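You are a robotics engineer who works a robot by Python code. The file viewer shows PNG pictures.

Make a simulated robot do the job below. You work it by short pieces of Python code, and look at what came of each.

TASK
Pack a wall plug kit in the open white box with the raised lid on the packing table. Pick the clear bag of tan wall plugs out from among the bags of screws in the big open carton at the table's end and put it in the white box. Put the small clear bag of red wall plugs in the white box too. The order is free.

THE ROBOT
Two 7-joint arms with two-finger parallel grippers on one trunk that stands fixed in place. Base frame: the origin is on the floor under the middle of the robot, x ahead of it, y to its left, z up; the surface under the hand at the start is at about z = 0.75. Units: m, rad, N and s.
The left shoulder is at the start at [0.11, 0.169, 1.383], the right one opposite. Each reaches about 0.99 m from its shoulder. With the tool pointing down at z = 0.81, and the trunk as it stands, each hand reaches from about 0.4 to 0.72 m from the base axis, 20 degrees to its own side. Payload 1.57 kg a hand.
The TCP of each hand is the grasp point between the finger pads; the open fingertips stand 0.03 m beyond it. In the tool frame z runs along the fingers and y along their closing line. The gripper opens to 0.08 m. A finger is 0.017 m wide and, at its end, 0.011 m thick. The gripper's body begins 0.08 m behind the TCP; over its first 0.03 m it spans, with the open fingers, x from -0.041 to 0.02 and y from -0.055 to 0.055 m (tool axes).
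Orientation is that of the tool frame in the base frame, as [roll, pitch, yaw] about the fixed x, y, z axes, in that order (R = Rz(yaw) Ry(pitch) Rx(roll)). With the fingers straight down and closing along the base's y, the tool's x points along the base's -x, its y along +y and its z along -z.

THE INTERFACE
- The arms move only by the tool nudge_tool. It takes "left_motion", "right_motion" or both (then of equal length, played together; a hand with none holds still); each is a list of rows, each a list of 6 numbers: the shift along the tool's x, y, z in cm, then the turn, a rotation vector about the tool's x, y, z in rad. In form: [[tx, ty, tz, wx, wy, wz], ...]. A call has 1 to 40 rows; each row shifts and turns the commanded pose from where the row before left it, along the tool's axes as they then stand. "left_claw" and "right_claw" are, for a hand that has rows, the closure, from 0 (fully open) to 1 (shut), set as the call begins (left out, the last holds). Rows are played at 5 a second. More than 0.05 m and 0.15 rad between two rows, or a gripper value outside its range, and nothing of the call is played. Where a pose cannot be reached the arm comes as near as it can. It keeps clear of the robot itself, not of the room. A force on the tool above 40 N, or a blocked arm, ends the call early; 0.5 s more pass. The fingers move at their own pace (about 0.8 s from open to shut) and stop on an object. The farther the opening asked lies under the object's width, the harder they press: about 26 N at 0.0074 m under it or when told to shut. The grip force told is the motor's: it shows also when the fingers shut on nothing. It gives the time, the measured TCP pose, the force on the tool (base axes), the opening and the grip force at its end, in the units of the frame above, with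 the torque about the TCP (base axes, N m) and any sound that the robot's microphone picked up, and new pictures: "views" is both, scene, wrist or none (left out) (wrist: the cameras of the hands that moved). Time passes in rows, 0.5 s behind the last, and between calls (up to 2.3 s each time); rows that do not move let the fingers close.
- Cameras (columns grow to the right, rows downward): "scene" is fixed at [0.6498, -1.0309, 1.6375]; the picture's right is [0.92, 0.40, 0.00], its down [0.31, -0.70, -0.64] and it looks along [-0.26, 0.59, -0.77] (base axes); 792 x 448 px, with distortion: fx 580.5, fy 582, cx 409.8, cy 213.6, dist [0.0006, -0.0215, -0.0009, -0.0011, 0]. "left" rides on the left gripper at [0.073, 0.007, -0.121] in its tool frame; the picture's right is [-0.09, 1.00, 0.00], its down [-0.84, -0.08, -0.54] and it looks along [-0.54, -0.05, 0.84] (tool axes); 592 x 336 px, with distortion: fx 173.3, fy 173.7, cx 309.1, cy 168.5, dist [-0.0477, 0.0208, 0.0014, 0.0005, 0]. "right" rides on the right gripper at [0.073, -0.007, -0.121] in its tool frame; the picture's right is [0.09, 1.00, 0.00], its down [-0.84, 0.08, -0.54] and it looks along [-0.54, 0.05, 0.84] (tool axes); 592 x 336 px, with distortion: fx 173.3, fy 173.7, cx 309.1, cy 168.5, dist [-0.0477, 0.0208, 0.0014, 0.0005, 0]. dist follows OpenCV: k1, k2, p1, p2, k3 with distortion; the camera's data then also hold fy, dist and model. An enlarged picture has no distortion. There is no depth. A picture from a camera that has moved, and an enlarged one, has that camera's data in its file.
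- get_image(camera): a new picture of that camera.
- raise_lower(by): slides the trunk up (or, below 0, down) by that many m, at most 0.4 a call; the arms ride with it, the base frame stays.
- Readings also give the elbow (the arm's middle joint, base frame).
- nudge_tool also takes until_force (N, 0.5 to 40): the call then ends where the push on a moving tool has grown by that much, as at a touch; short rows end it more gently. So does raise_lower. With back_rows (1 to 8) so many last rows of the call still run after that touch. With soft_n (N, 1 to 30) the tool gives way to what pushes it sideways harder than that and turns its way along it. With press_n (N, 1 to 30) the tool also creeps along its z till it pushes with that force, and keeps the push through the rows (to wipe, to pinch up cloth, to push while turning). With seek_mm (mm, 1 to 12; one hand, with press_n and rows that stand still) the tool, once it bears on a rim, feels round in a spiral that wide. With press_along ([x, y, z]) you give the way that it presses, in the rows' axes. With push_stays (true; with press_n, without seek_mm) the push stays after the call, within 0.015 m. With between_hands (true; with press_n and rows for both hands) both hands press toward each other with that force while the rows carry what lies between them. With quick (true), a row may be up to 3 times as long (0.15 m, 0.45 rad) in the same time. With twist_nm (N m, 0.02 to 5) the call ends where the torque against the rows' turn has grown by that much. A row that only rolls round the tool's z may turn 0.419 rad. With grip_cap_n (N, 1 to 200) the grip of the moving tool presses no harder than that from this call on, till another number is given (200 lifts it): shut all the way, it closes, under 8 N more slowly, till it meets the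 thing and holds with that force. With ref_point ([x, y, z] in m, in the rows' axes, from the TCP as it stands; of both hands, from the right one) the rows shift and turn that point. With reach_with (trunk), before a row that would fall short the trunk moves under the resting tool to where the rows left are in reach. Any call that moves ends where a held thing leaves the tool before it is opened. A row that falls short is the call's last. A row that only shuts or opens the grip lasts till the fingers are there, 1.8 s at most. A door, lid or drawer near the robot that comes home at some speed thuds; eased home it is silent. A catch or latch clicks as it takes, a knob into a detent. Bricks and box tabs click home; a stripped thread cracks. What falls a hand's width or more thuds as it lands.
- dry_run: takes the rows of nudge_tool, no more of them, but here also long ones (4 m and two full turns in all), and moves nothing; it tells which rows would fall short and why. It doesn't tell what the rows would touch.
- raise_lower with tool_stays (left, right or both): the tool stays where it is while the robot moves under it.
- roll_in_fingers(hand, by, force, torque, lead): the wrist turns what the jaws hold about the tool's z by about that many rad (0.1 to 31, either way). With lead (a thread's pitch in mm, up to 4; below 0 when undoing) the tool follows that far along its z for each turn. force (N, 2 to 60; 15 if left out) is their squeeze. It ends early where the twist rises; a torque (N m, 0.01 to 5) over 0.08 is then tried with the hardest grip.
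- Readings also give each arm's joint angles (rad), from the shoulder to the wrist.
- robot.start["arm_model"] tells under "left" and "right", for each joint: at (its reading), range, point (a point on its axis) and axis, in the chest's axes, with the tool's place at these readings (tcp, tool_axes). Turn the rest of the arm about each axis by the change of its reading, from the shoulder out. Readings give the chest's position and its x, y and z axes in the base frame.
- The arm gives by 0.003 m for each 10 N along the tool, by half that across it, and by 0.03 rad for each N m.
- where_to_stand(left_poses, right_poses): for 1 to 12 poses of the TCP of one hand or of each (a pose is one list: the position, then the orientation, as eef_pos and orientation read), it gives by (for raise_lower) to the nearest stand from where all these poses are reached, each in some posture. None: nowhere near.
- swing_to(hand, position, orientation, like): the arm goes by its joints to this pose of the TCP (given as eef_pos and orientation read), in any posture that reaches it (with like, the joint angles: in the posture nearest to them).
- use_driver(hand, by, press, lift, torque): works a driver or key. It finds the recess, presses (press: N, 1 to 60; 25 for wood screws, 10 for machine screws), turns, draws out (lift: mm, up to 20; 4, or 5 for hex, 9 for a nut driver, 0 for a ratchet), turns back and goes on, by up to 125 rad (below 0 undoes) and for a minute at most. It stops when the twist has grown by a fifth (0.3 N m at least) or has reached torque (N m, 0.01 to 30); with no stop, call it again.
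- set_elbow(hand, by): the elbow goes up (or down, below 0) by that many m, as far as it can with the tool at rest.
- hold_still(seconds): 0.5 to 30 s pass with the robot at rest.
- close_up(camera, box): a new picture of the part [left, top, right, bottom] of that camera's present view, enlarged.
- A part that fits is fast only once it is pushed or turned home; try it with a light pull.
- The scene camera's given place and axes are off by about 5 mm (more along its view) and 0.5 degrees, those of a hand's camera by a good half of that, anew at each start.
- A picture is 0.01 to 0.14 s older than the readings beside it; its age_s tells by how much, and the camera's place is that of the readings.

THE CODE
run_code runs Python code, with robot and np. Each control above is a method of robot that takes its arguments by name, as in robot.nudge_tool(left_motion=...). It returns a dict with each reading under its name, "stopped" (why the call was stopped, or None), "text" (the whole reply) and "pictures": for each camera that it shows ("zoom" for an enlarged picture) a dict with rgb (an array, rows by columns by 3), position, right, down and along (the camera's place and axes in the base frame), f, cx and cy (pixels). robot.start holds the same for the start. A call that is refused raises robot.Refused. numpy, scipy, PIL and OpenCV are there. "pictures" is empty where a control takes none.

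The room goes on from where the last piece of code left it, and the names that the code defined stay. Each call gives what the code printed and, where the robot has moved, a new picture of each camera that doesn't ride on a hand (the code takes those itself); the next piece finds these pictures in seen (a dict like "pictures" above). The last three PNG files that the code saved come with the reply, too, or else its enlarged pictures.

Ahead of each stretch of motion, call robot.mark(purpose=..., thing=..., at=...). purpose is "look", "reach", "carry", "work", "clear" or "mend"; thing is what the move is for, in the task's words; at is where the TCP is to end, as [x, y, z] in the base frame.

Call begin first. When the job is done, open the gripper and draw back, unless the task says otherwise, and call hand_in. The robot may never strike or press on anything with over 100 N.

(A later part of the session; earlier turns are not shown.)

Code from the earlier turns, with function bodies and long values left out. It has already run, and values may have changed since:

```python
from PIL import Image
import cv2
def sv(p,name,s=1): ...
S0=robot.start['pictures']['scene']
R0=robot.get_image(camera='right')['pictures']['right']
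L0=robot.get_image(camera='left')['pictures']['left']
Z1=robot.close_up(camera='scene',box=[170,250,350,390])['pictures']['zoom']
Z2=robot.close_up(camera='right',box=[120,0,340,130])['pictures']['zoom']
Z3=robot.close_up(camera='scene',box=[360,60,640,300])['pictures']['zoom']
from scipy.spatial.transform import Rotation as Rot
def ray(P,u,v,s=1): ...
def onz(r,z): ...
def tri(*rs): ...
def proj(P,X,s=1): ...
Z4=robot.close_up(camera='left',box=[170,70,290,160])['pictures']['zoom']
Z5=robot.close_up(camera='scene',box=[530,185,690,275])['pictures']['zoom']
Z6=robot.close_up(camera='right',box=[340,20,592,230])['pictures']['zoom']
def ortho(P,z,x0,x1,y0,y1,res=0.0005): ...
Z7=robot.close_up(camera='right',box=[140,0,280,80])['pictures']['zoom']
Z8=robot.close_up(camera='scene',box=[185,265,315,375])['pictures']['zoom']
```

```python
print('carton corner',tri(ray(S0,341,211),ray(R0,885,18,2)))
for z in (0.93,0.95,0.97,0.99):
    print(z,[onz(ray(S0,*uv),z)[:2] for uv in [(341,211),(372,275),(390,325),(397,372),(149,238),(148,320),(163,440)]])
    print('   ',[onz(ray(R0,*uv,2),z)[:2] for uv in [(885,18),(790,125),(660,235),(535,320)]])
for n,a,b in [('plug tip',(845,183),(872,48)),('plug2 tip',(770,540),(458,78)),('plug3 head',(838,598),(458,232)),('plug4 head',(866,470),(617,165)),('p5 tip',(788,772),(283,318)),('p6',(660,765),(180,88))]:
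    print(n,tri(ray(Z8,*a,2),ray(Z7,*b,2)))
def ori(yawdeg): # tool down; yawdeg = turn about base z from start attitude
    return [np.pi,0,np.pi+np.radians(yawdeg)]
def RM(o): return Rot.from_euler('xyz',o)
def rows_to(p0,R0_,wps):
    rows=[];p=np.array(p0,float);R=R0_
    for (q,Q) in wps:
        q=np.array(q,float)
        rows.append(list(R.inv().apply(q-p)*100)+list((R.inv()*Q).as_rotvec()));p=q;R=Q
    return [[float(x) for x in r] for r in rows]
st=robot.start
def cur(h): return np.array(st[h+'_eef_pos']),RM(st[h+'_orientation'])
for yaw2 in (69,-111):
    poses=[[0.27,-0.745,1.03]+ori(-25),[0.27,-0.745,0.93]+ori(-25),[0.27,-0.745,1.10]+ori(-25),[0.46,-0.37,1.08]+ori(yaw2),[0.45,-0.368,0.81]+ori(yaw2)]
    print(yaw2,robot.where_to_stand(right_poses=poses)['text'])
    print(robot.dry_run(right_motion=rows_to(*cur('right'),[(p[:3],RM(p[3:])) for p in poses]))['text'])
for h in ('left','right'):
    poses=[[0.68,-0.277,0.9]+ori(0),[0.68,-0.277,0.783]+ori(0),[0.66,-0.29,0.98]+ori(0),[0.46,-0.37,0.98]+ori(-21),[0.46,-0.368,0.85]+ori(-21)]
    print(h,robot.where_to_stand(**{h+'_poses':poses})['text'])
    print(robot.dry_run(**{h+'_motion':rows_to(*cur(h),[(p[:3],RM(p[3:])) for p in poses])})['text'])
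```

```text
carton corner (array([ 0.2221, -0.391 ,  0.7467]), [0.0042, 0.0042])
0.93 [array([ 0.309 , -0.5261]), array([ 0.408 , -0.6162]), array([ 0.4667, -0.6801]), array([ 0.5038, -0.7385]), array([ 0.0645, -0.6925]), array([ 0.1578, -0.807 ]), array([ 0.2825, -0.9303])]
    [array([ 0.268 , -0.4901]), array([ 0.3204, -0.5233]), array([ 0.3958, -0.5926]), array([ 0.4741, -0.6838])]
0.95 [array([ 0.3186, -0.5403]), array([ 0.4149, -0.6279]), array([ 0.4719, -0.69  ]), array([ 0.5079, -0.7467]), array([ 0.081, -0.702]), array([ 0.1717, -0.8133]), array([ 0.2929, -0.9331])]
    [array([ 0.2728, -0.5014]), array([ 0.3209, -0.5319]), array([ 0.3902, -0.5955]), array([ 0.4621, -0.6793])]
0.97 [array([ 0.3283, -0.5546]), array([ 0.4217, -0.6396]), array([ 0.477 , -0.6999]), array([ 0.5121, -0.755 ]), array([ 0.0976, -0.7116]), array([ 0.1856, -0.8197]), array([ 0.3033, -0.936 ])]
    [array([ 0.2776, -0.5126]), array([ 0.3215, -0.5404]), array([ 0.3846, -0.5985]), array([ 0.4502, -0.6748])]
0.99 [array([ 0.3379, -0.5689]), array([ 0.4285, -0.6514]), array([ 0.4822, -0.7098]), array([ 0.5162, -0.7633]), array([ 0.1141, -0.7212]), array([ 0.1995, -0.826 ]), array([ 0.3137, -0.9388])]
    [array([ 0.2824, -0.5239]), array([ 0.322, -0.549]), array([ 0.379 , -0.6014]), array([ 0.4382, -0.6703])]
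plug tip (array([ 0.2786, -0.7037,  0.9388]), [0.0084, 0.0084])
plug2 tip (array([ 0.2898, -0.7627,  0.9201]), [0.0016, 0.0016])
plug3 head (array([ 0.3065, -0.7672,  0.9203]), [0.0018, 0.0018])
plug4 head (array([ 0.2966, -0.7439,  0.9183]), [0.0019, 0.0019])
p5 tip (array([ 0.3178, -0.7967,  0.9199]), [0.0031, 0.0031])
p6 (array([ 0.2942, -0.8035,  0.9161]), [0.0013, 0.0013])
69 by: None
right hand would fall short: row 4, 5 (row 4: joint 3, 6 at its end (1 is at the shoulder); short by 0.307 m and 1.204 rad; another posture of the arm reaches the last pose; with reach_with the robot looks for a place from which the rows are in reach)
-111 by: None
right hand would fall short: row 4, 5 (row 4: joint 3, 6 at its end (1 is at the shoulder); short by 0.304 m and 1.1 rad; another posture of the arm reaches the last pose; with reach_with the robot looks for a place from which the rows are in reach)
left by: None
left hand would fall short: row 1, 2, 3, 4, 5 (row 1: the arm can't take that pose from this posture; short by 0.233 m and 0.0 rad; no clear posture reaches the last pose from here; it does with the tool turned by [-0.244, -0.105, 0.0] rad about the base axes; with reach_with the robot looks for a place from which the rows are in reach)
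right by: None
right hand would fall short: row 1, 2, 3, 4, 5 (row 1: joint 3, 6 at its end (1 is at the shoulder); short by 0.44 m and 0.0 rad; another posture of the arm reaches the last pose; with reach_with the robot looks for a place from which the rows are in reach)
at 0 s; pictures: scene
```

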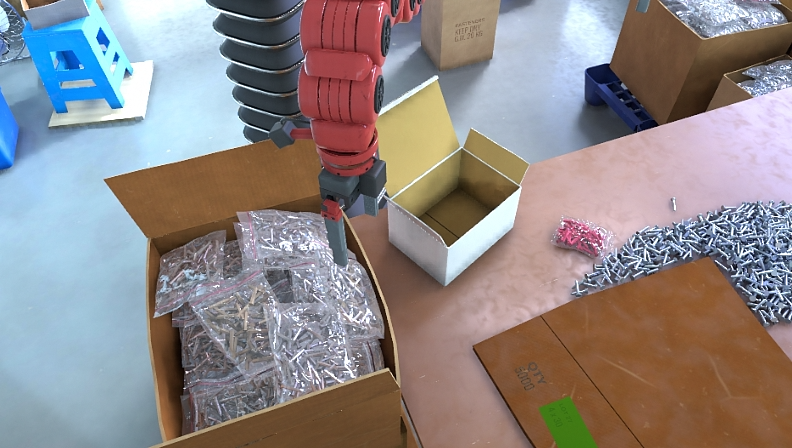

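```python
from scipy.optimize import least_squares
AM=robot.start['arm_model'];CH0=np.array(robot.start['chest position']);CA=np.array(robot.start['chest axes']).T
def fk(h,q,dz=0,pts=False):
    m=AM[h];R=np.eye(3);t=np.zeros(3);P=[]
    for i in range(7):
        p=np.array(m['point'][i]);P.append(R@p+t)
        Ri=Rot.from_rotvec(np.array(m['axis'][i])*(q[i]-m['at'][i])).as_matrix()
        t=R@(p-Ri@p)+t;R=R@Ri
    c=CH0+[0,0,dz]
    tcp=CA@(R@np.array(m['tcp'])+t)+c;Rt=CA@R@np.array(m['tool_axes']).T
    if pts: return tcp,Rt,np.array(P)@CA.T+c
    return tcp,Rt
def ik(h,p,R,dz,q0,w=0.003):
    rg=np.array(AM[h]['range']);q0=np.clip(q0,rg[:,0]+1e-4,rg[:,1]-1e-4)
    sc=np.linalg.norm(AM[h]['axis'],axis=1)
    def f(q):
        t,Rt=fk(h,q,dz)
        return np.r_[t-p,0.2*(Rot.from_matrix(Rt)*R.inv()).as_rotvec(),w*sc*(q-q0)]
    r=least_squares(f,q0,bounds=(rg[:,0],rg[:,1]),max_nfev=60)
    return r.x,np.linalg.norm(r.fun[:6])
for h in ('left','right'): print(fk(h,AM[h]['at'],pts=True))
rng=np.random.default_rng(0)
def sols(h,p,R,dz,n=10):
    rg=np.array(AM[h]['range']);out=[]
    for k in range(n):
        q0=np.array(AM[h]['at']) if k==0 else rng.uniform(rg[:,0],rg[:,1])*0.8
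        q,e=ik(h,np.array(p),R,dz,q0,0.001)
        if e<0.002 or k==0: out.append((k,q.round(2),round(e,3),fk(h,q,dz,True)[2][3].round(2)))
    return out
import time;t0=time.time()
for name,p,y in [('overbox',[0.46,-0.37,1.05],69),('inbox',[0.45,-0.368,0.82],69),('red',[0.68,-0.277,0.783],0)]:
    for dz in (0.19,0,-0.2):
        print(name,dz)
        for s in sols('right',p,RM(ori(y)),dz,6): print('   ',s)
print(time.time()-t0)
```

```text
(array([ 0.6602, -0.0026,  1.142 ]), array([[-1.    ,  0.0007,  0.0018],
       [ 0.0006,  1.    , -0.0008],
       [-0.0018, -0.0008, -1.    ]]), array([[ 0.1106,  0.169 ,  1.3833],
       [ 0.1981,  0.189 ,  1.2359],
       [ 0.3047,  0.1943,  1.2751],
       [ 0.4942,  0.0936,  1.3573],
       [ 0.5378,  0.0684,  1.3852],
       [ 0.6598, -0.0025,  1.357 ],
       [ 0.6599, -0.0025,  1.297 ]]))
(array([ 0.3983, -0.6213,  1.0575]), array([[-1.    ,  0.0003,  0.0019],
       [ 0.0003,  1.    , -0.0003],
       [-0.0019, -0.0003, -1.    ]]), array([[ 0.1105, -0.1697,  1.3833],
       [ 0.1911, -0.1772,  1.2224],
       [ 0.2925, -0.2193,  1.2293],
       [ 0.3512, -0.4351,  1.2747],
       [ 0.3635, -0.4844,  1.3021],
       [ 0.3979, -0.6213,  1.2725],
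       [ 0.398 , -0.6213,  1.2125]]))
overbox 0.19
    (0, array([-0.31,  0.52,  0.63, -0.19,  0.03, -0.26, -2.17]), np.float64(0.0), array([ 0.43, -0.33,  1.45]))
    (3, array([-0.37, -0.08,  0.63,  0.3 , -1.78,  0.41,  1.95]), np.float64(0.0), array([ 0.27, -0.37,  1.23]))
    (4, array([-0.37, -0.08,  0.63,  0.3 , -1.78,  0.41,  1.95]), np.float64(0.0), array([ 0.27, -0.37,  1.23]))
    (5, array([ 0.06,  0.11,  0.3 ,  0.34, -2.56,  0.57,  1.76]), np.float64(0.0), array([ 0.31, -0.34,  1.15]))
overbox 0
    (0, array([-0.48,  0.65,  0.63, -0.  , -0.45, -0.63, -2.01]), np.float64(0.067), array([ 0.43, -0.28,  1.32]))
overbox -0.2
    (0, array([-0.93,  0.65,  0.63,  0.21, -1.11, -0.68, -2.31]), np.float64(0.134), array([ 0.45, -0.13,  1.12]))
inbox 0.19
    (0, array([-0.03,  0.23,  0.31, -0.03,  0.65, -0.27, -2.08]), np.float64(0.0), array([ 0.41, -0.32,  1.22]))
    (1, array([-0.02,  0.24,  0.3 , -0.03,  0.64, -0.27, -2.08]), np.float64(0.0), array([ 0.41, -0.32,  1.22]))
    (2, array([ 0.91,  0.13, -0.16,  0.01,  2.51,  0.17,  1.73]), np.float64(0.0), array([ 0.29, -0.33,  1.13]))
    (3, array([-0.04,  0.07,  0.34,  0.29,  0.66, -0.49, -1.42]), np.float64(0.0), array([ 0.3 , -0.33,  1.15]))
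    (4, array([ 0.95,  0.17, -0.16, -0.06,  2.32,  0.13,  1.93]), np.float64(0.0), array([ 0.3 , -0.37,  1.15]))
    (5, array([-0.14,  0.07,  0.39,  0.26,  0.77, -0.46, -1.45]), np.float64(0.0), array([ 0.31, -0.33,  1.16]))
inbox 0
    (0, array([-0.31,  0.45,  0.63, -0.19,  0.33, -0.25, -2.39]), np.float64(0.0), array([ 0.43, -0.33,  1.22]))
    (1, array([-0.51,  0.36,  0.5 , -0.3 , -1.79,  0.14,  0.17]), np.float64(0.0), array([ 0.48, -0.22,  1.15]))
    (3, array([-0.31,  0.45,  0.63, -0.19,  0.33, -0.25, -2.39]), np.float64(0.0), array([ 0.43, -0.33,  1.22]))
    (4, array([-0.51, -0.17,  0.63,  0.28, -1.62,  0.33,  1.94]), np.float64(0.0), array([ 0.26, -0.37,  1.05]))
inbox -0.2
    (0, array([-0.43,  0.65,  0.63, -0.07, -0.43, -0.55, -1.95]), np.float64(0.064), array([ 0.42, -0.3 ,  1.12]))
    (1, array([ 1.05,  0.21, -0.54,  0.32,  2.22,  0.68,  1.18]), np.float64(0.0), array([ 0.37, -0.29,  0.88]))
    (2, array([-0.16,  0.14,  0.63,  0.39, -1.89,  0.67,  2.07]), np.float64(0.0), array([ 0.34, -0.38,  0.88]))
    (3, array([-0.14,  0.16,  0.6 ,  0.39, -1.94,  0.68,  2.07]), np.float64(0.0), array([ 0.34, -0.38,  0.88]))
    (5, array([-0.16,  0.14,  0.63,  0.39, -1.89,  0.67,  2.07]), np.float64(0.0), array([ 0.34, -0.38,  0.88]))
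red 0.19
    (0, array([-0.01,  0.23,  0.08,  0.16,  0.1 , -0.36, -0.11]), np.float64(0.1), array([ 0.43, -0.24,  1.18]))
red 0
    (0, array([ 0.01,  0.34,  0.09,  0.16,  0.09, -0.53, -0.16]), np.float64(0.014), array([ 0.49, -0.25,  1.08]))
red -0.2
    (0, array([-0.42,  0.48,  0.41,  0.1 ,  0.09, -0.63, -0.36]), np.float64(0.0), array([ 0.5 , -0.21,  1.03]))
    (2, array([ 0.42,  0.5 , -0.21,  0.08, -0.02, -0.61, -0.01]), np.float64(0.0), array([ 0.49, -0.28,  1.04]))
    (4, array([-0.44,  0.45,  0.44,  0.16,  0.2 , -0.68, -0.33]), np.float64(0.0), array([ 0.5 , -0.21,  1.  ]))
1.816732406616211
at 0 s; pictures: none, as the robot has not moved
```

```python
from scipy.interpolate import PchipInterpolator
from scipy.spatial.transform import Slerp
def path(p0,R0_,wps,v=0.15,w=0.5,n=None):
    P=np.array([p0]+[x[0] for x in wps],float);Rs=Rot.concatenate([R0_]+[x[1] for x in wps])
    seg=[max(np.linalg.norm(P[i+1]-P[i])/v,(Rs[i].inv()*Rs[i+1]).magnitude()/w,1e-3) for i in range(len(P)-1)]
    T=np.r_[0,np.cumsum(seg)]
    n=n or max(2,int(np.ceil(T[-1]*5*1.2)))
    vel=np.minimum(1,np.minimum(np.arange(n)+1,n-np.arange(n))/max(1,min(3,n/3)))
    s=np.clip(np.cumsum(vel)/vel.sum()*T[-1],0,T[-1])
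    pp=PchipInterpolator(T,P)(s);rr=Slerp(T,Rs)(s)
    return [(pp[i],rr[i]) for i in range(n)]
def show(r,h='right'):
    print('stopped',r['stopped'],'t',r['t']);
    for k in r:
        if k.startswith(h) or k.startswith('trunk') or 'sound' in k: print(' ',k,r[k])
def go(wps,h='right',v=0.15,w=0.5,n=None,dry=False,**kw):
    global st
    rows=rows_to(*cur(h),path(*cur(h),wps,v,w,n))
    d=robot.dry_run(**{h+'_motion':rows})['text'];print(len(rows),'rows:',d)
    if dry or 'fall short' in d: return None
    r=robot.nudge_tool(**{h+'_motion':rows},**kw);st=r;show(r,h);return r
tgt=[0.268,-0.743,1.015]
robot.mark(purpose='reach',thing='clear bag of tan wall plugs',at=tgt)
r=go([(tgt,RM(ori(-25)))],views='wrist')
if r:
    R1=r['pictures']['right'];sv(R1,'r1.png',2)
    Z9=robot.close_up(camera='right',box=[190,0,430,190])['pictures']['zoom'];sv(Z9,'z9.png',2.5)
```

```text
8 rows: every row is in reach
stopped None t 2.3
  right_eef_pos [0.269, -0.7421, 1.0142]
  right_orientation [3.14, -0.004, 2.702]
  right_wrist_force [-0.3, 0.8, 0.1]
  right_moment [0.0, -0.02, -0.02]
  right_width 0.0801
  right_finger_force 0.1
  right_joint angles [0.768, 0.586, 0.36, 0.009, -0.126, -0.581, -1.065]
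  right_elbow [0.2508, -0.5457, 1.2851]
  right joints allow a turn about the tool's z of [4.014, -1.92]
  trunk travel left (down, up) [-0.697, 0.193]
at 2 s; pictures: scene, r1.png, z9.png
```

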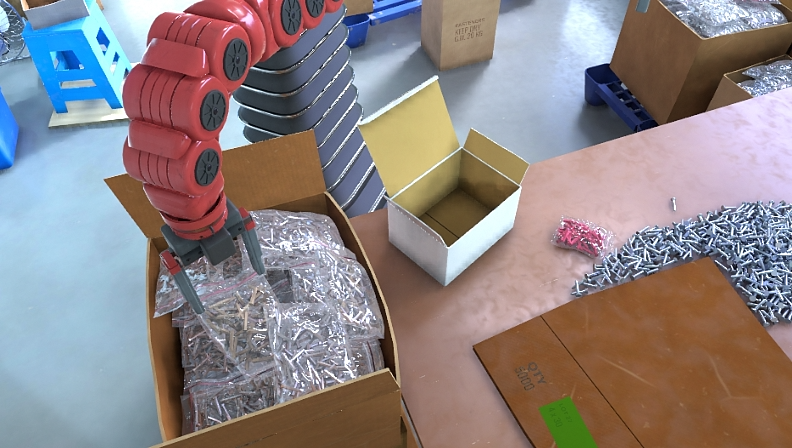

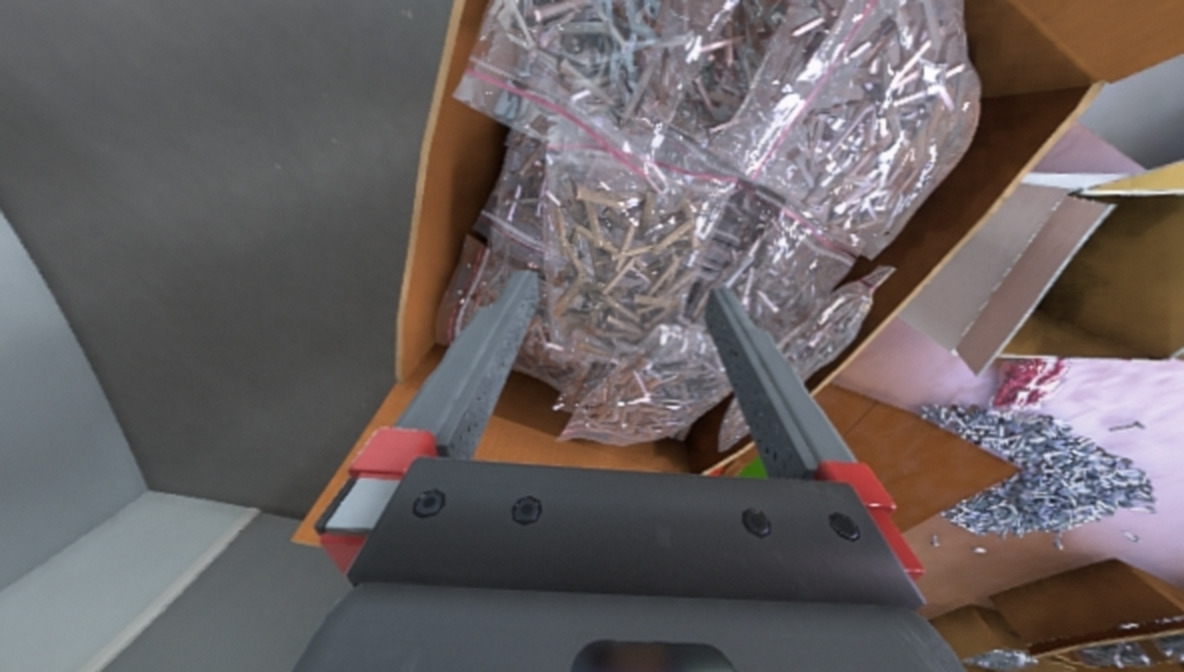

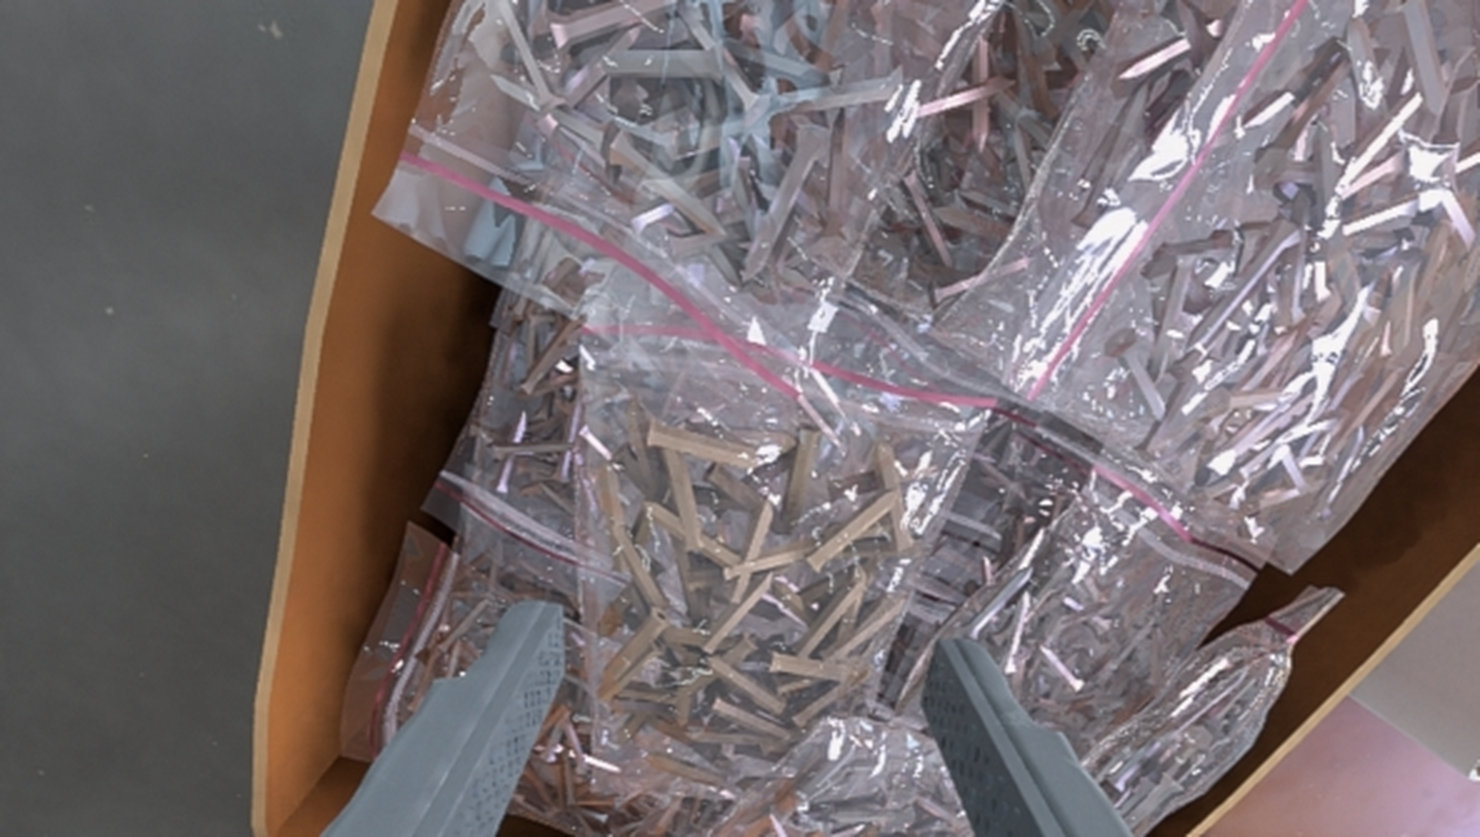

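```python
for n,a,b in [('zipL',(315,336),(583,328)),('zipR',(882,43),(997,403)),('plugA head',(462,345),(653,434)),('plugB head',(803,320),(815,565)),('plugB tip',(845,183),(897,490)),('plugC head',(755,527),(711,648)),('plugC tip',(765,378),(772,577)),('plugD head',(695,412),(727,574)),('plugE',(643,538),(657,618)),('plugF',(680,238),(807,432)),('other zip end',(584,136),(800,398)),('other zipL',(18,386),(401,155)),('screw corner',(892,315),(825,718))]:
    print(n,tri(ray(Z8,*a,2),ray(Z9,*b,2.5)))
for n,a,b in [('plug4 head',(617,165),(775,663)),('plug3 head',(458,232),(717,708)),('plug2 tip',(458,78),(708,658)),('screw corner',(593,186),(825,718))]:
    print(n,tri(ray(Z7,*a,2),ray(Z9,*b,2.5)))
S1=seen['scene']
print('carton corner',tri(ray(S1,327,192),ray(R1,1098,85,2)))
print('lid corner',tri(ray(S1,358,124),ray(Z6,1070,20,2)))
print('flapL2',tri(ray(Z3,284,402,1.6),ray(R1,1115,205,2),ray(Z6,503,225,2)))
print('flapL1',tri(ray(Z3,457,525,1.6),ray(R1,990,362,2),ray(Z6,327,443,2)))
Image.fromarray(np.hstack([ortho(Z1,0.925,0.15,0.42,-0.88,-0.62,.0004),ortho(Z9,0.925,0.15,0.42,-0.88,-0.62,.0004)])).save('o.png')
```

```text
zipL (array([ 0.1961, -0.7602,  0.9221]), [0.0028, 0.0028])
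zipR (array([ 0.2499, -0.6655,  0.9204]), [0.0035, 0.0035])
plugA head (array([ 0.2243, -0.7531,  0.9282]), [0.0034, 0.0034])
plugB head (array([ 0.2736, -0.7236,  0.9262]), [0.0036, 0.0036])
plugB tip (array([ 0.2623, -0.6955,  0.9228]), [0.0032, 0.0032])
plugC head (array([ 0.2886, -0.7612,  0.9254]), [0.0032, 0.0032])
plugC tip (array([ 0.2735, -0.7361,  0.925 ]), [0.0031, 0.0031])
plugD head (array([ 0.2675, -0.7478,  0.9272]), [0.0029, 0.0029])
plugE (array([ 0.2734, -0.772 ,  0.9273]), [0.0024, 0.0024])
plugF (array([ 0.2398, -0.7149,  0.918 ]), [0.0034, 0.0034])
other zip end (array([ 0.227 , -0.715 ,  0.9432]), [0.0036, 0.0036])
other zipL (array([ 0.1487, -0.7865,  0.9122]), [0.0025, 0.0025])
screw corner (array([ 0.3042, -0.7321,  0.9603]), [0.0029, 0.0029])
plug4 head (array([ 0.3   , -0.7399,  0.9279]), [0.0013, 0.0013])
plug3 head (array([ 0.3091, -0.7629,  0.9283]), [0.0009, 0.0009])
plug2 tip (array([ 0.2925, -0.7597,  0.9259]), [0.0009, 0.0009])
screw corner (array([ 0.3056, -0.7288,  0.9595]), [0.001, 0.001])
carton corner (array([ 0.2665, -0.4955,  0.9274]), [0.0014, 0.0014])
lid corner (array([ 0.2867, -0.4106,  1.0132]), [0.0014, 0.0014])
flapL2 (array([ 0.3466, -0.4494,  0.9116]), [0.0033, 0.0045, 0.0015])
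flapL1 (array([ 0.4664, -0.4878,  0.9061]), [0.0033, 0.0074, 0.0042])
at 2 s; pictures: o.png
```

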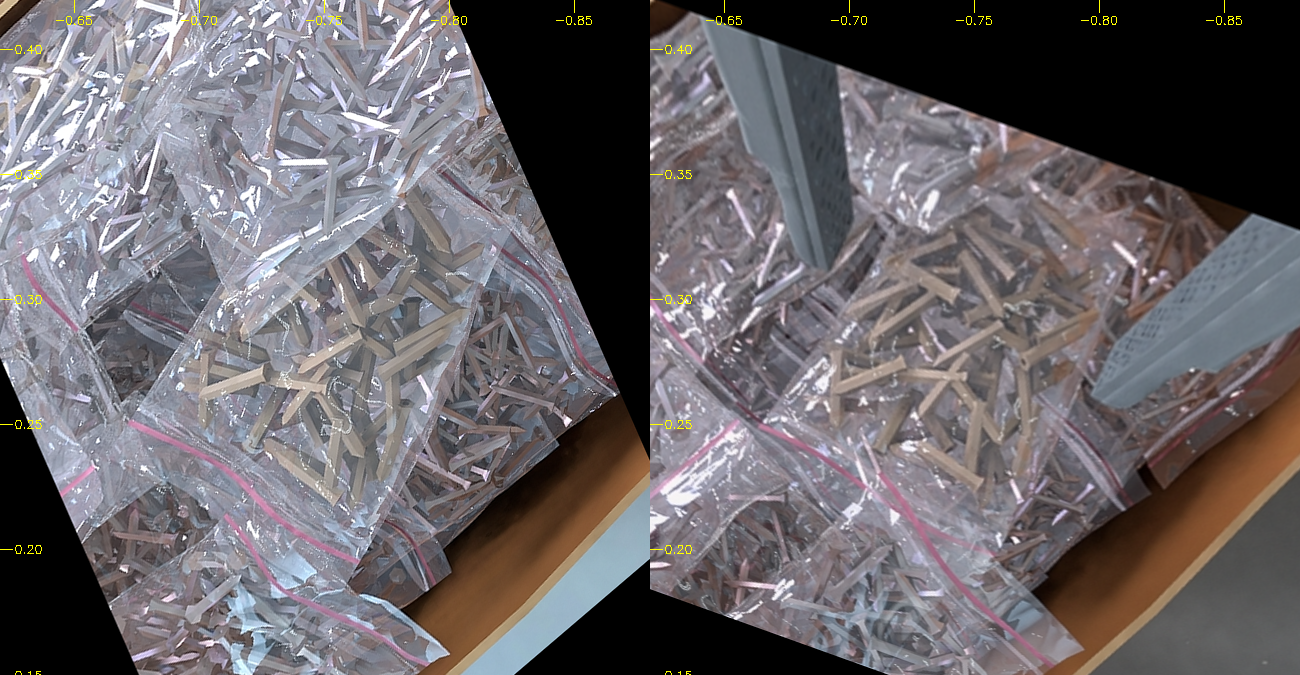

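```python
tgt=[0.269,-0.7365,0.930]
robot.mark(purpose='reach',thing='clear bag of tan wall plugs',at=tgt)
r=go([([0.269,-0.7365,0.975],RM(ori(-28))),(tgt,RM(ori(-28)))],v=0.03,until_force=7,views='wrist')
if r:
    R2=r['pictures']['right'];sv(R2,'r1.png',2)
    Z10=robot.close_up(camera='right',box=[190,20,430,210])['pictures']['zoom'];sv(Z10,'z9.png',2.5)
    Z11=robot.close_up(camera='scene',box=[170,250,350,390])['pictures']['zoom'];sv(Z11,'z1.png',1.6)
```

```text
17 rows: every row is in reach
stopped None t 7.2
  right_eef_pos [0.2683, -0.7369, 0.9331]
  right_orientation [3.14, 0.004, 2.659]
  right_wrist_force [-0.1, -0.1, -0.1]
  right_moment [-0.04, -0.01, 0.03]
  right_width 0.0801
  right_finger_force 0.1
  right_joint angles [0.761, 0.555, 0.374, -0.031, -0.056, -0.503, -1.018]
  right_elbow [0.2465, -0.5458, 1.2362]
  right joints allow a turn about the tool's z of [4.014, -2.094]
  trunk travel left (down, up) [-0.697, 0.193]
at 7 s; pictures: scene, r1.png, z9.png, z1.png
```

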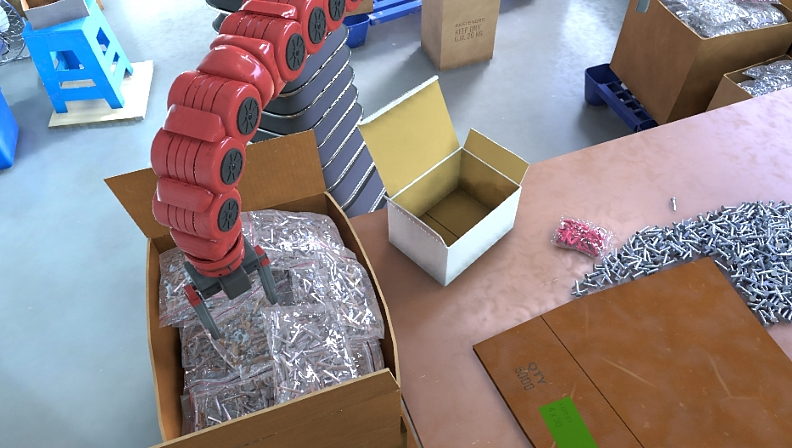

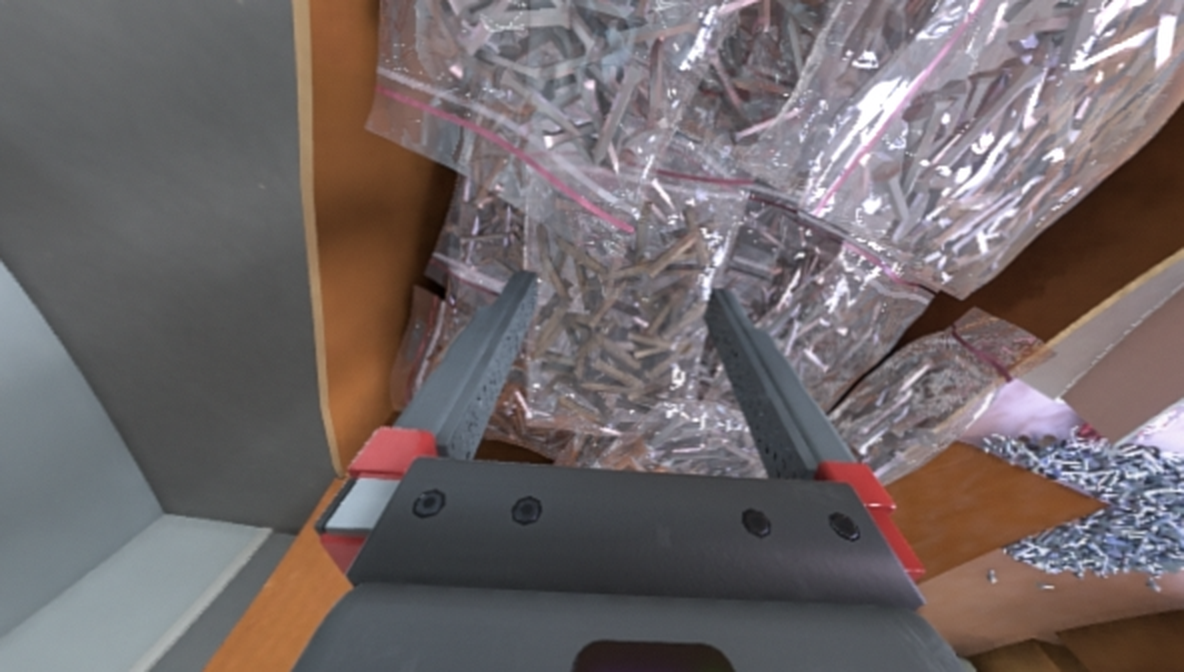

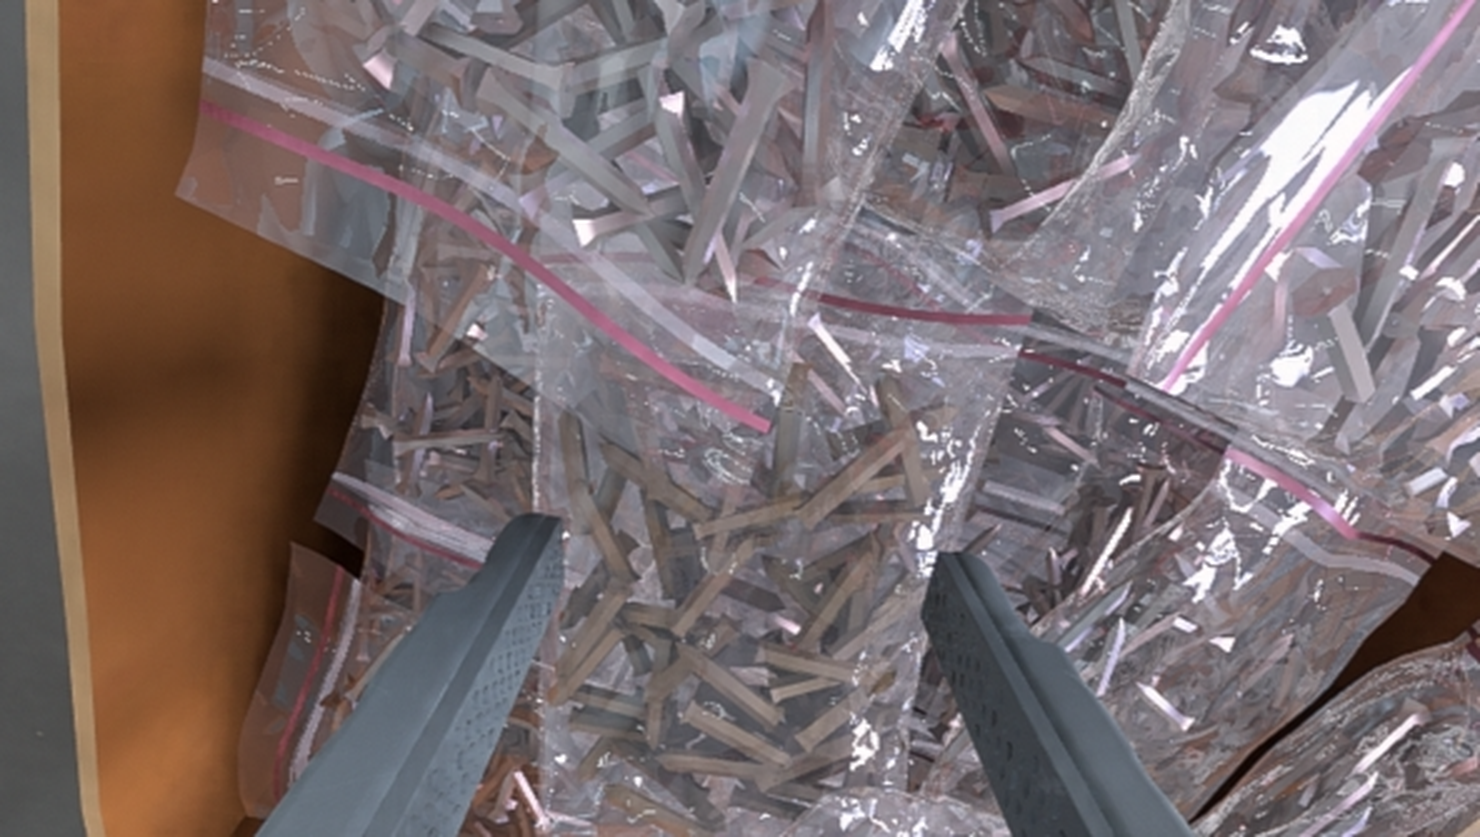

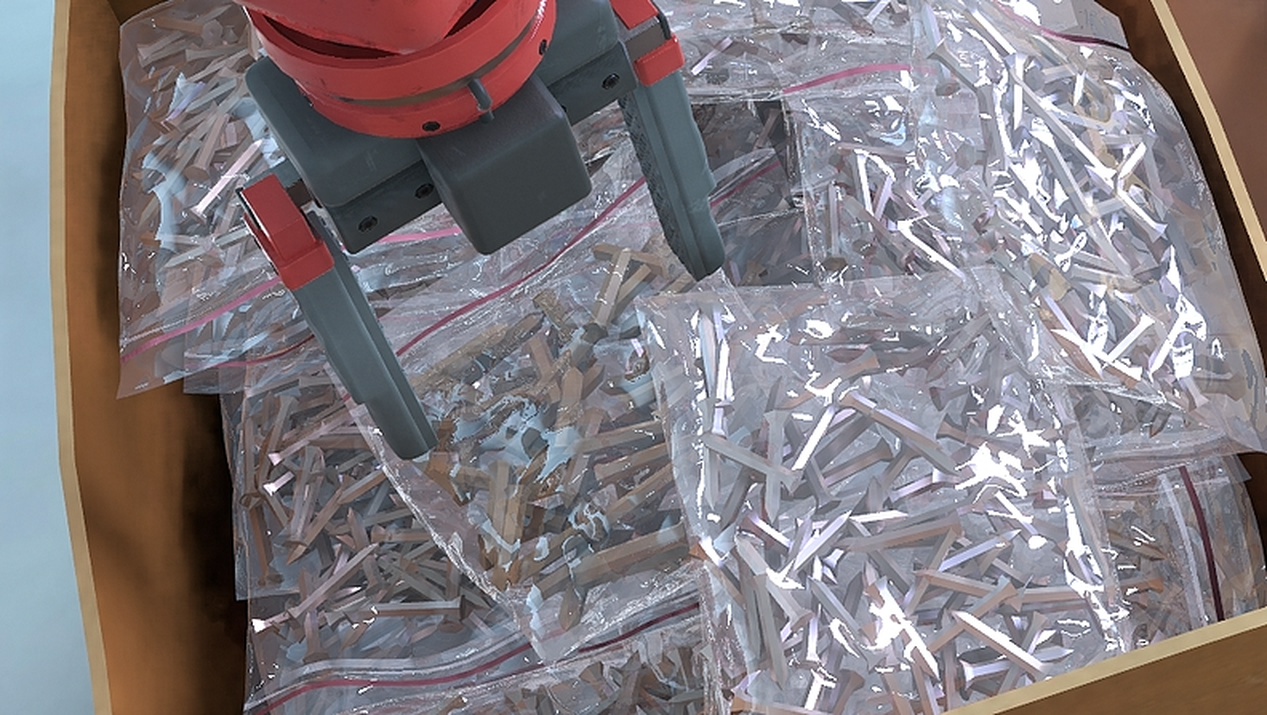

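```python
for n,a,b in [('zipR',(645,180),(1030,320)),('plugB head',(603,322),(805,515)),('plugB tip',(625,250),(912,425)),('plugF',(543,298),(797,368)),('plugC tip',(575,368),(755,540)),('plugC head',(555,455),(675,630)),('other zip end',(458,230),(768,427)),('other zipL',(122,360),(203,107))]:
    print(n,tri(ray(Z11,*a,1.6),ray(Z10,*b,2.5)))
Z12=robot.close_up(camera='scene',box=[195,275,305,375])['pictures']['zoom'];sv(Z12,'z8.png',2)
Z13=robot.close_up(camera='right',box=[240,70,390,230])['pictures']['zoom'];sv(Z13,'z9.png',2.5)
p,R=cur('right')
tips=np.array([p+R.apply([0,s*0.045,0.03]) for s in (-1,1)]);print(tips,proj(Z11,tips,1.6),proj(Z10,tips,2.5))
```

```text
zipR (array([ 0.2449, -0.6657,  0.8812]), [0.0063, 0.0063])
plugB head (array([ 0.2656, -0.7204,  0.8898]), [0.0023, 0.0023])
plugB tip (array([ 0.2557, -0.6931,  0.8852]), [0.0043, 0.0043])
plugF (array([ 0.2369, -0.7123,  0.873 ]), [0.0038, 0.0038])
plugC tip (array([ 0.2668, -0.7348,  0.8887]), [0.0035, 0.0035])
plugC head (array([ 0.2798, -0.7619,  0.8933]), [0.0036, 0.0036])
other zip end (array([ 0.2314, -0.7221,  0.924 ]), [0.0064, 0.0064])
other zipL (array([ 0.1528, -0.7895,  0.8964]), [0.0021, 0.0021])
[[ 0.2475 -0.7768  0.903 ]
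 [ 0.2893 -0.6971  0.9032]] [[429.8358 433.9069]
 [715.6059 257.1213]] [[534.2552 557.0457]
 [930.2612 589.5496]]
at 7 s; pictures: z8.png, z9.png
```

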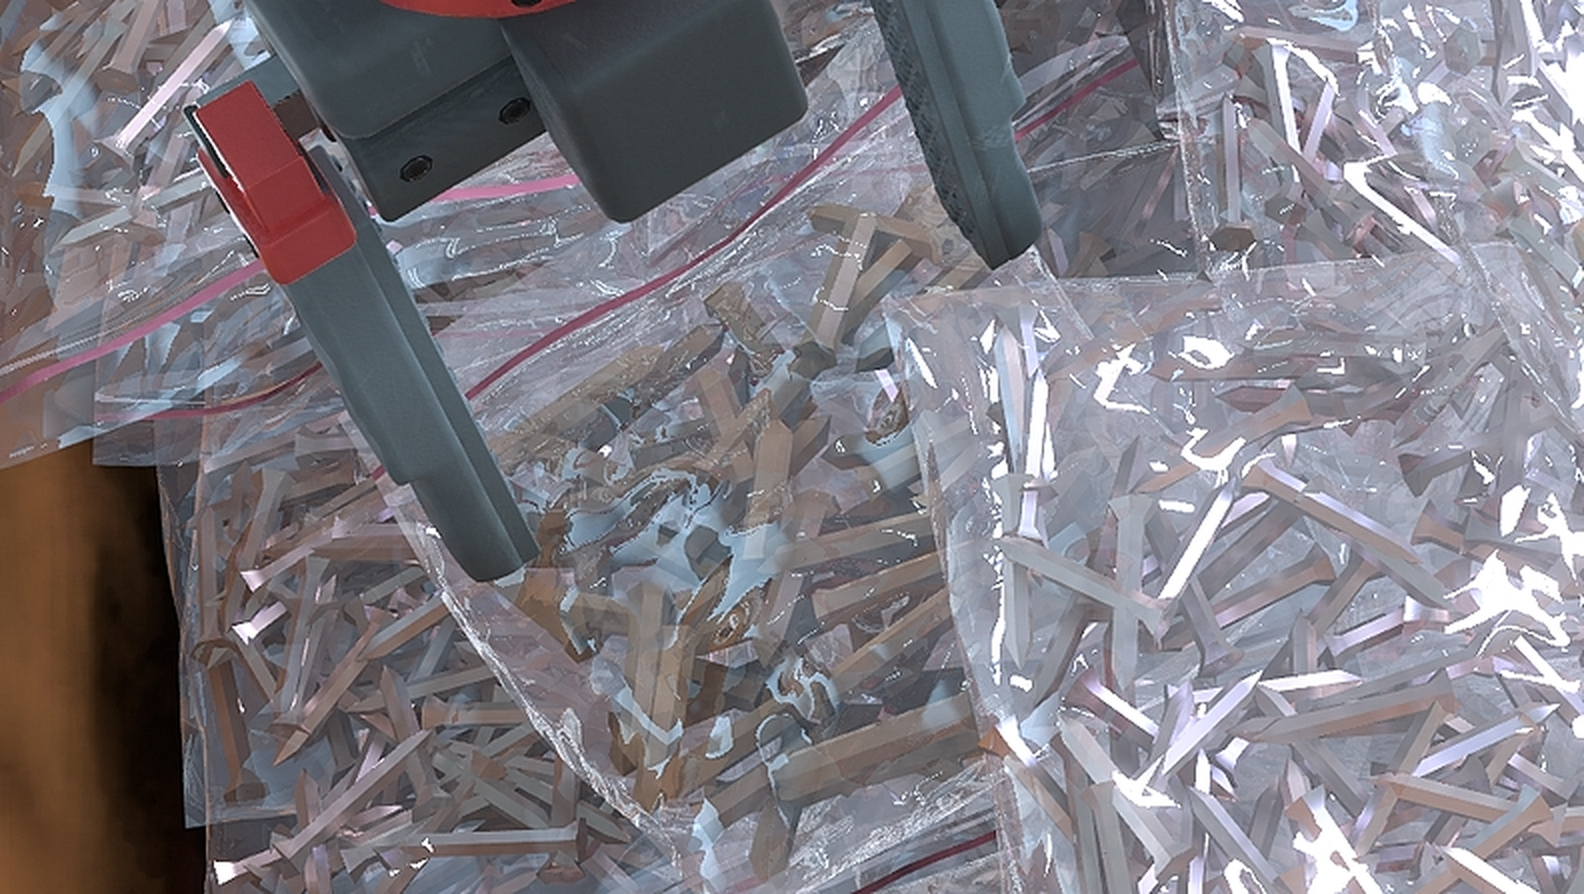

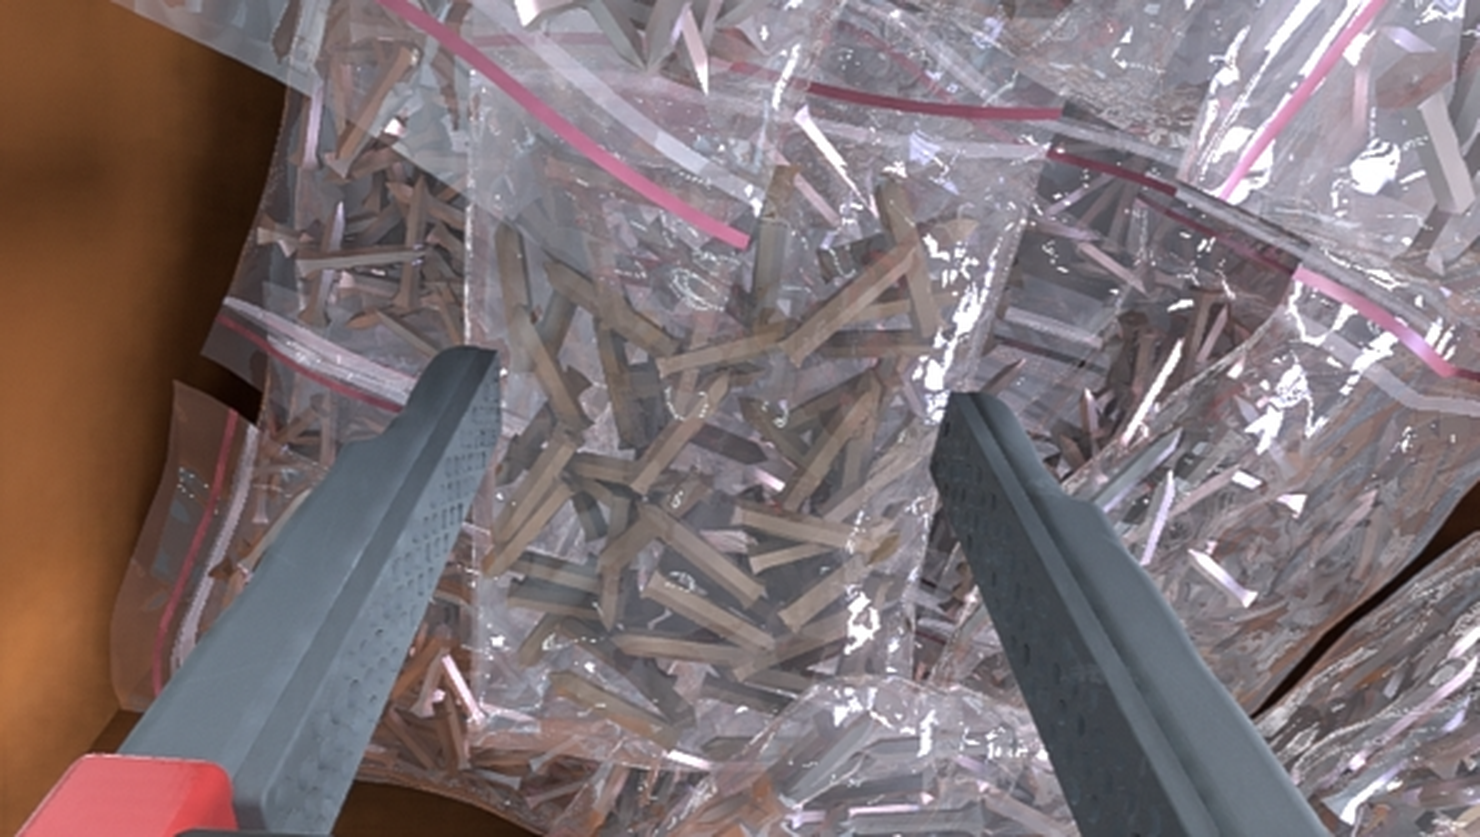

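```python
tgt=[0.269,-0.7375,0.885]
robot.mark(purpose='reach',thing='clear bag of tan wall plugs',at=tgt)
r=go([(tgt,RM(ori(-28)))],v=0.02,until_force=5,views='wrist')
if r:
    Z10=robot.close_up(camera='right',box=[190,20,430,210])['pictures']['zoom'];sv(Z10,'z9.png',2.5)
    Z11=robot.close_up(camera='scene',box=[170,250,350,390])['pictures']['zoom'];sv(Z11,'z1.png',1.6)
```

```text
15 rows: every row is in reach
stopped None t 10.7
  right_eef_pos [0.2693, -0.7364, 0.8861]
  right_orientation [3.139, 0.003, 2.649]
  right_wrist_force [-0.4, -0.2, 4.4]
  right_moment [0.02, -0.03, 0.01]
  right_width 0.0798
  right_finger_force 0.2
  right_joint angles [0.845, 0.517, 0.312, -0.03, 0.017, -0.48, -0.979]
  right_elbow [0.2487, -0.5537, 1.2023]
  right joints allow a turn about the tool's z of [3.84, -2.269]
  trunk travel left (down, up) [-0.697, 0.193]
at 11 s; pictures: scene, z9.png, z1.png
```

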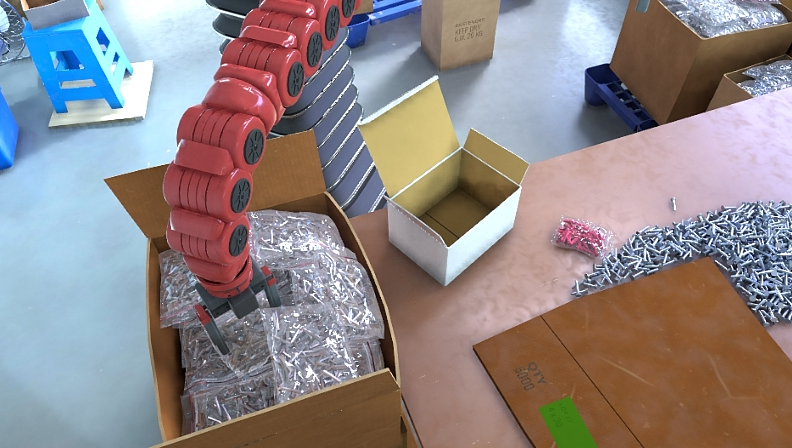

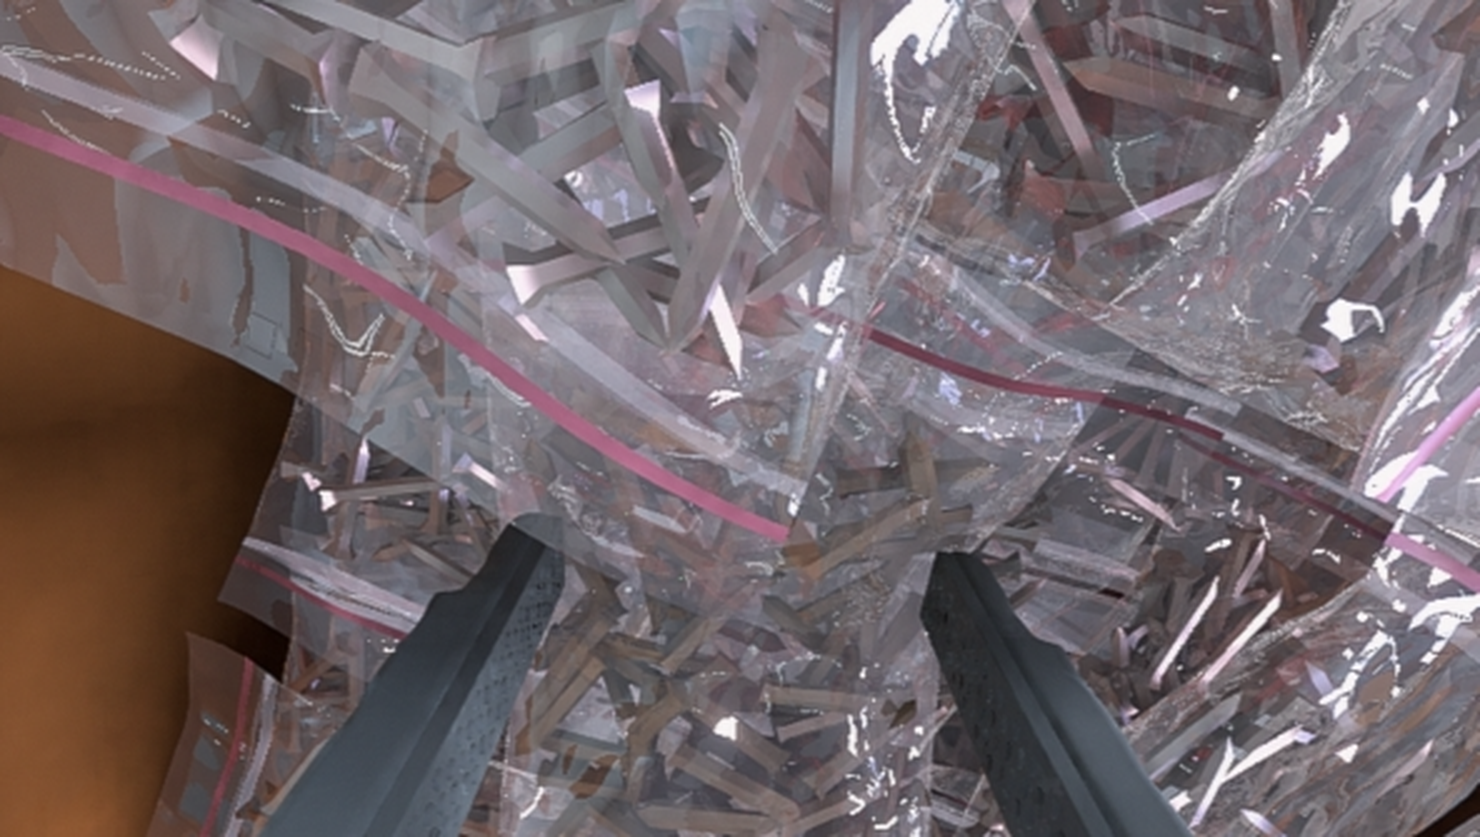

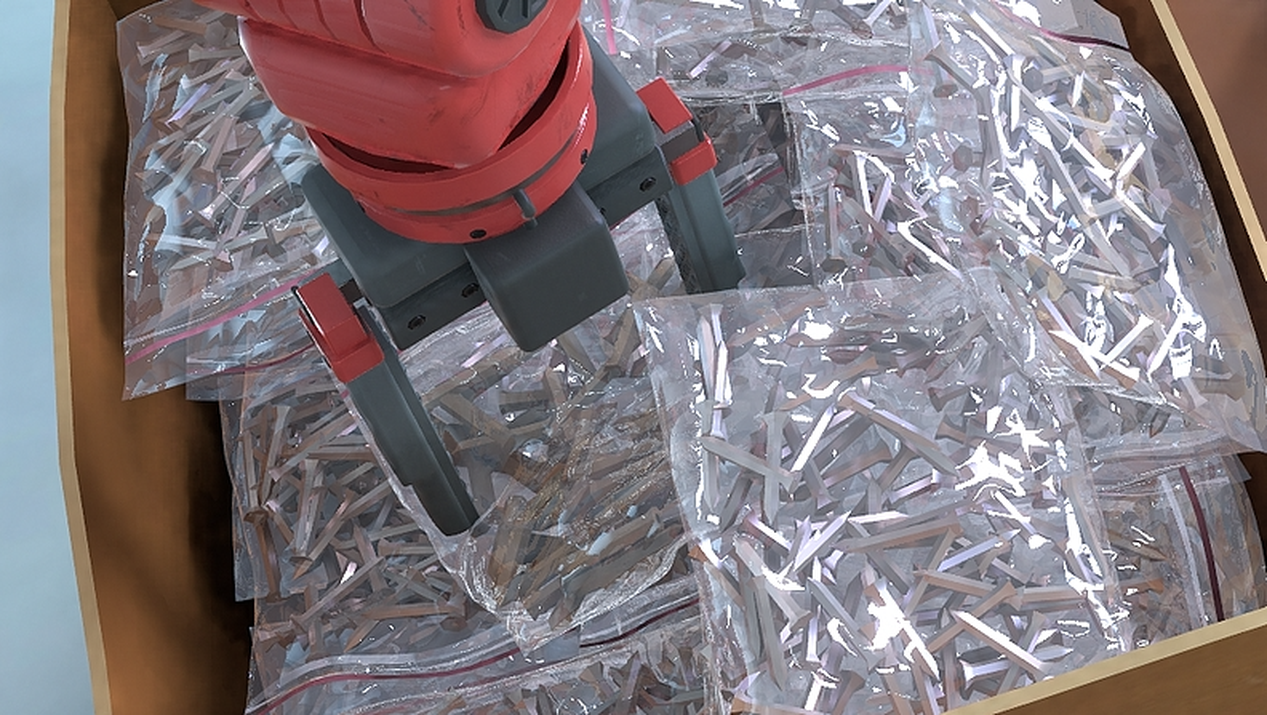

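```python
robot.mark(purpose='reach',thing='clear bag of tan wall plugs',at=st['right_eef_pos'])
st=robot.nudge_tool(right_motion=[[0]*6],right_claw=1.0);show(st)
def look(box=[170,250,350,390],hb=[190,20,430,230]):
    global ZH,ZS
    ZH=robot.close_up(camera='right',box=hb)['pictures']['zoom'];sv(ZH,'zh.png',2.2)
    ZS=robot.close_up(camera='scene',box=box)['pictures']['zoom'];sv(ZS,'zs.png',1.6)
look()
```

```text
stopped None t 13.3
  right_eef_pos [0.2703, -0.7372, 0.8845]
  right_orientation [-3.142, -0.002, 2.647]
  right_wrist_force [-0.3, -0.3, 1.3]
  right_mean force [0.13, 0.2, 1.52]
  right_moment [-0.02, 0.02, 0.01]
  right_width 0.0059
  right_finger_force 20.2
  right_joint angles [0.846, 0.513, 0.309, -0.024, 0.017, -0.483, -0.969]
  right_elbow [0.2472, -0.5521, 1.2001]
  right joints allow a turn about the tool's z of [3.84, -2.269]
  trunk travel left (down, up) [-0.697, 0.193]
at 15 s; pictures: scene, zh.png, zs.png
```

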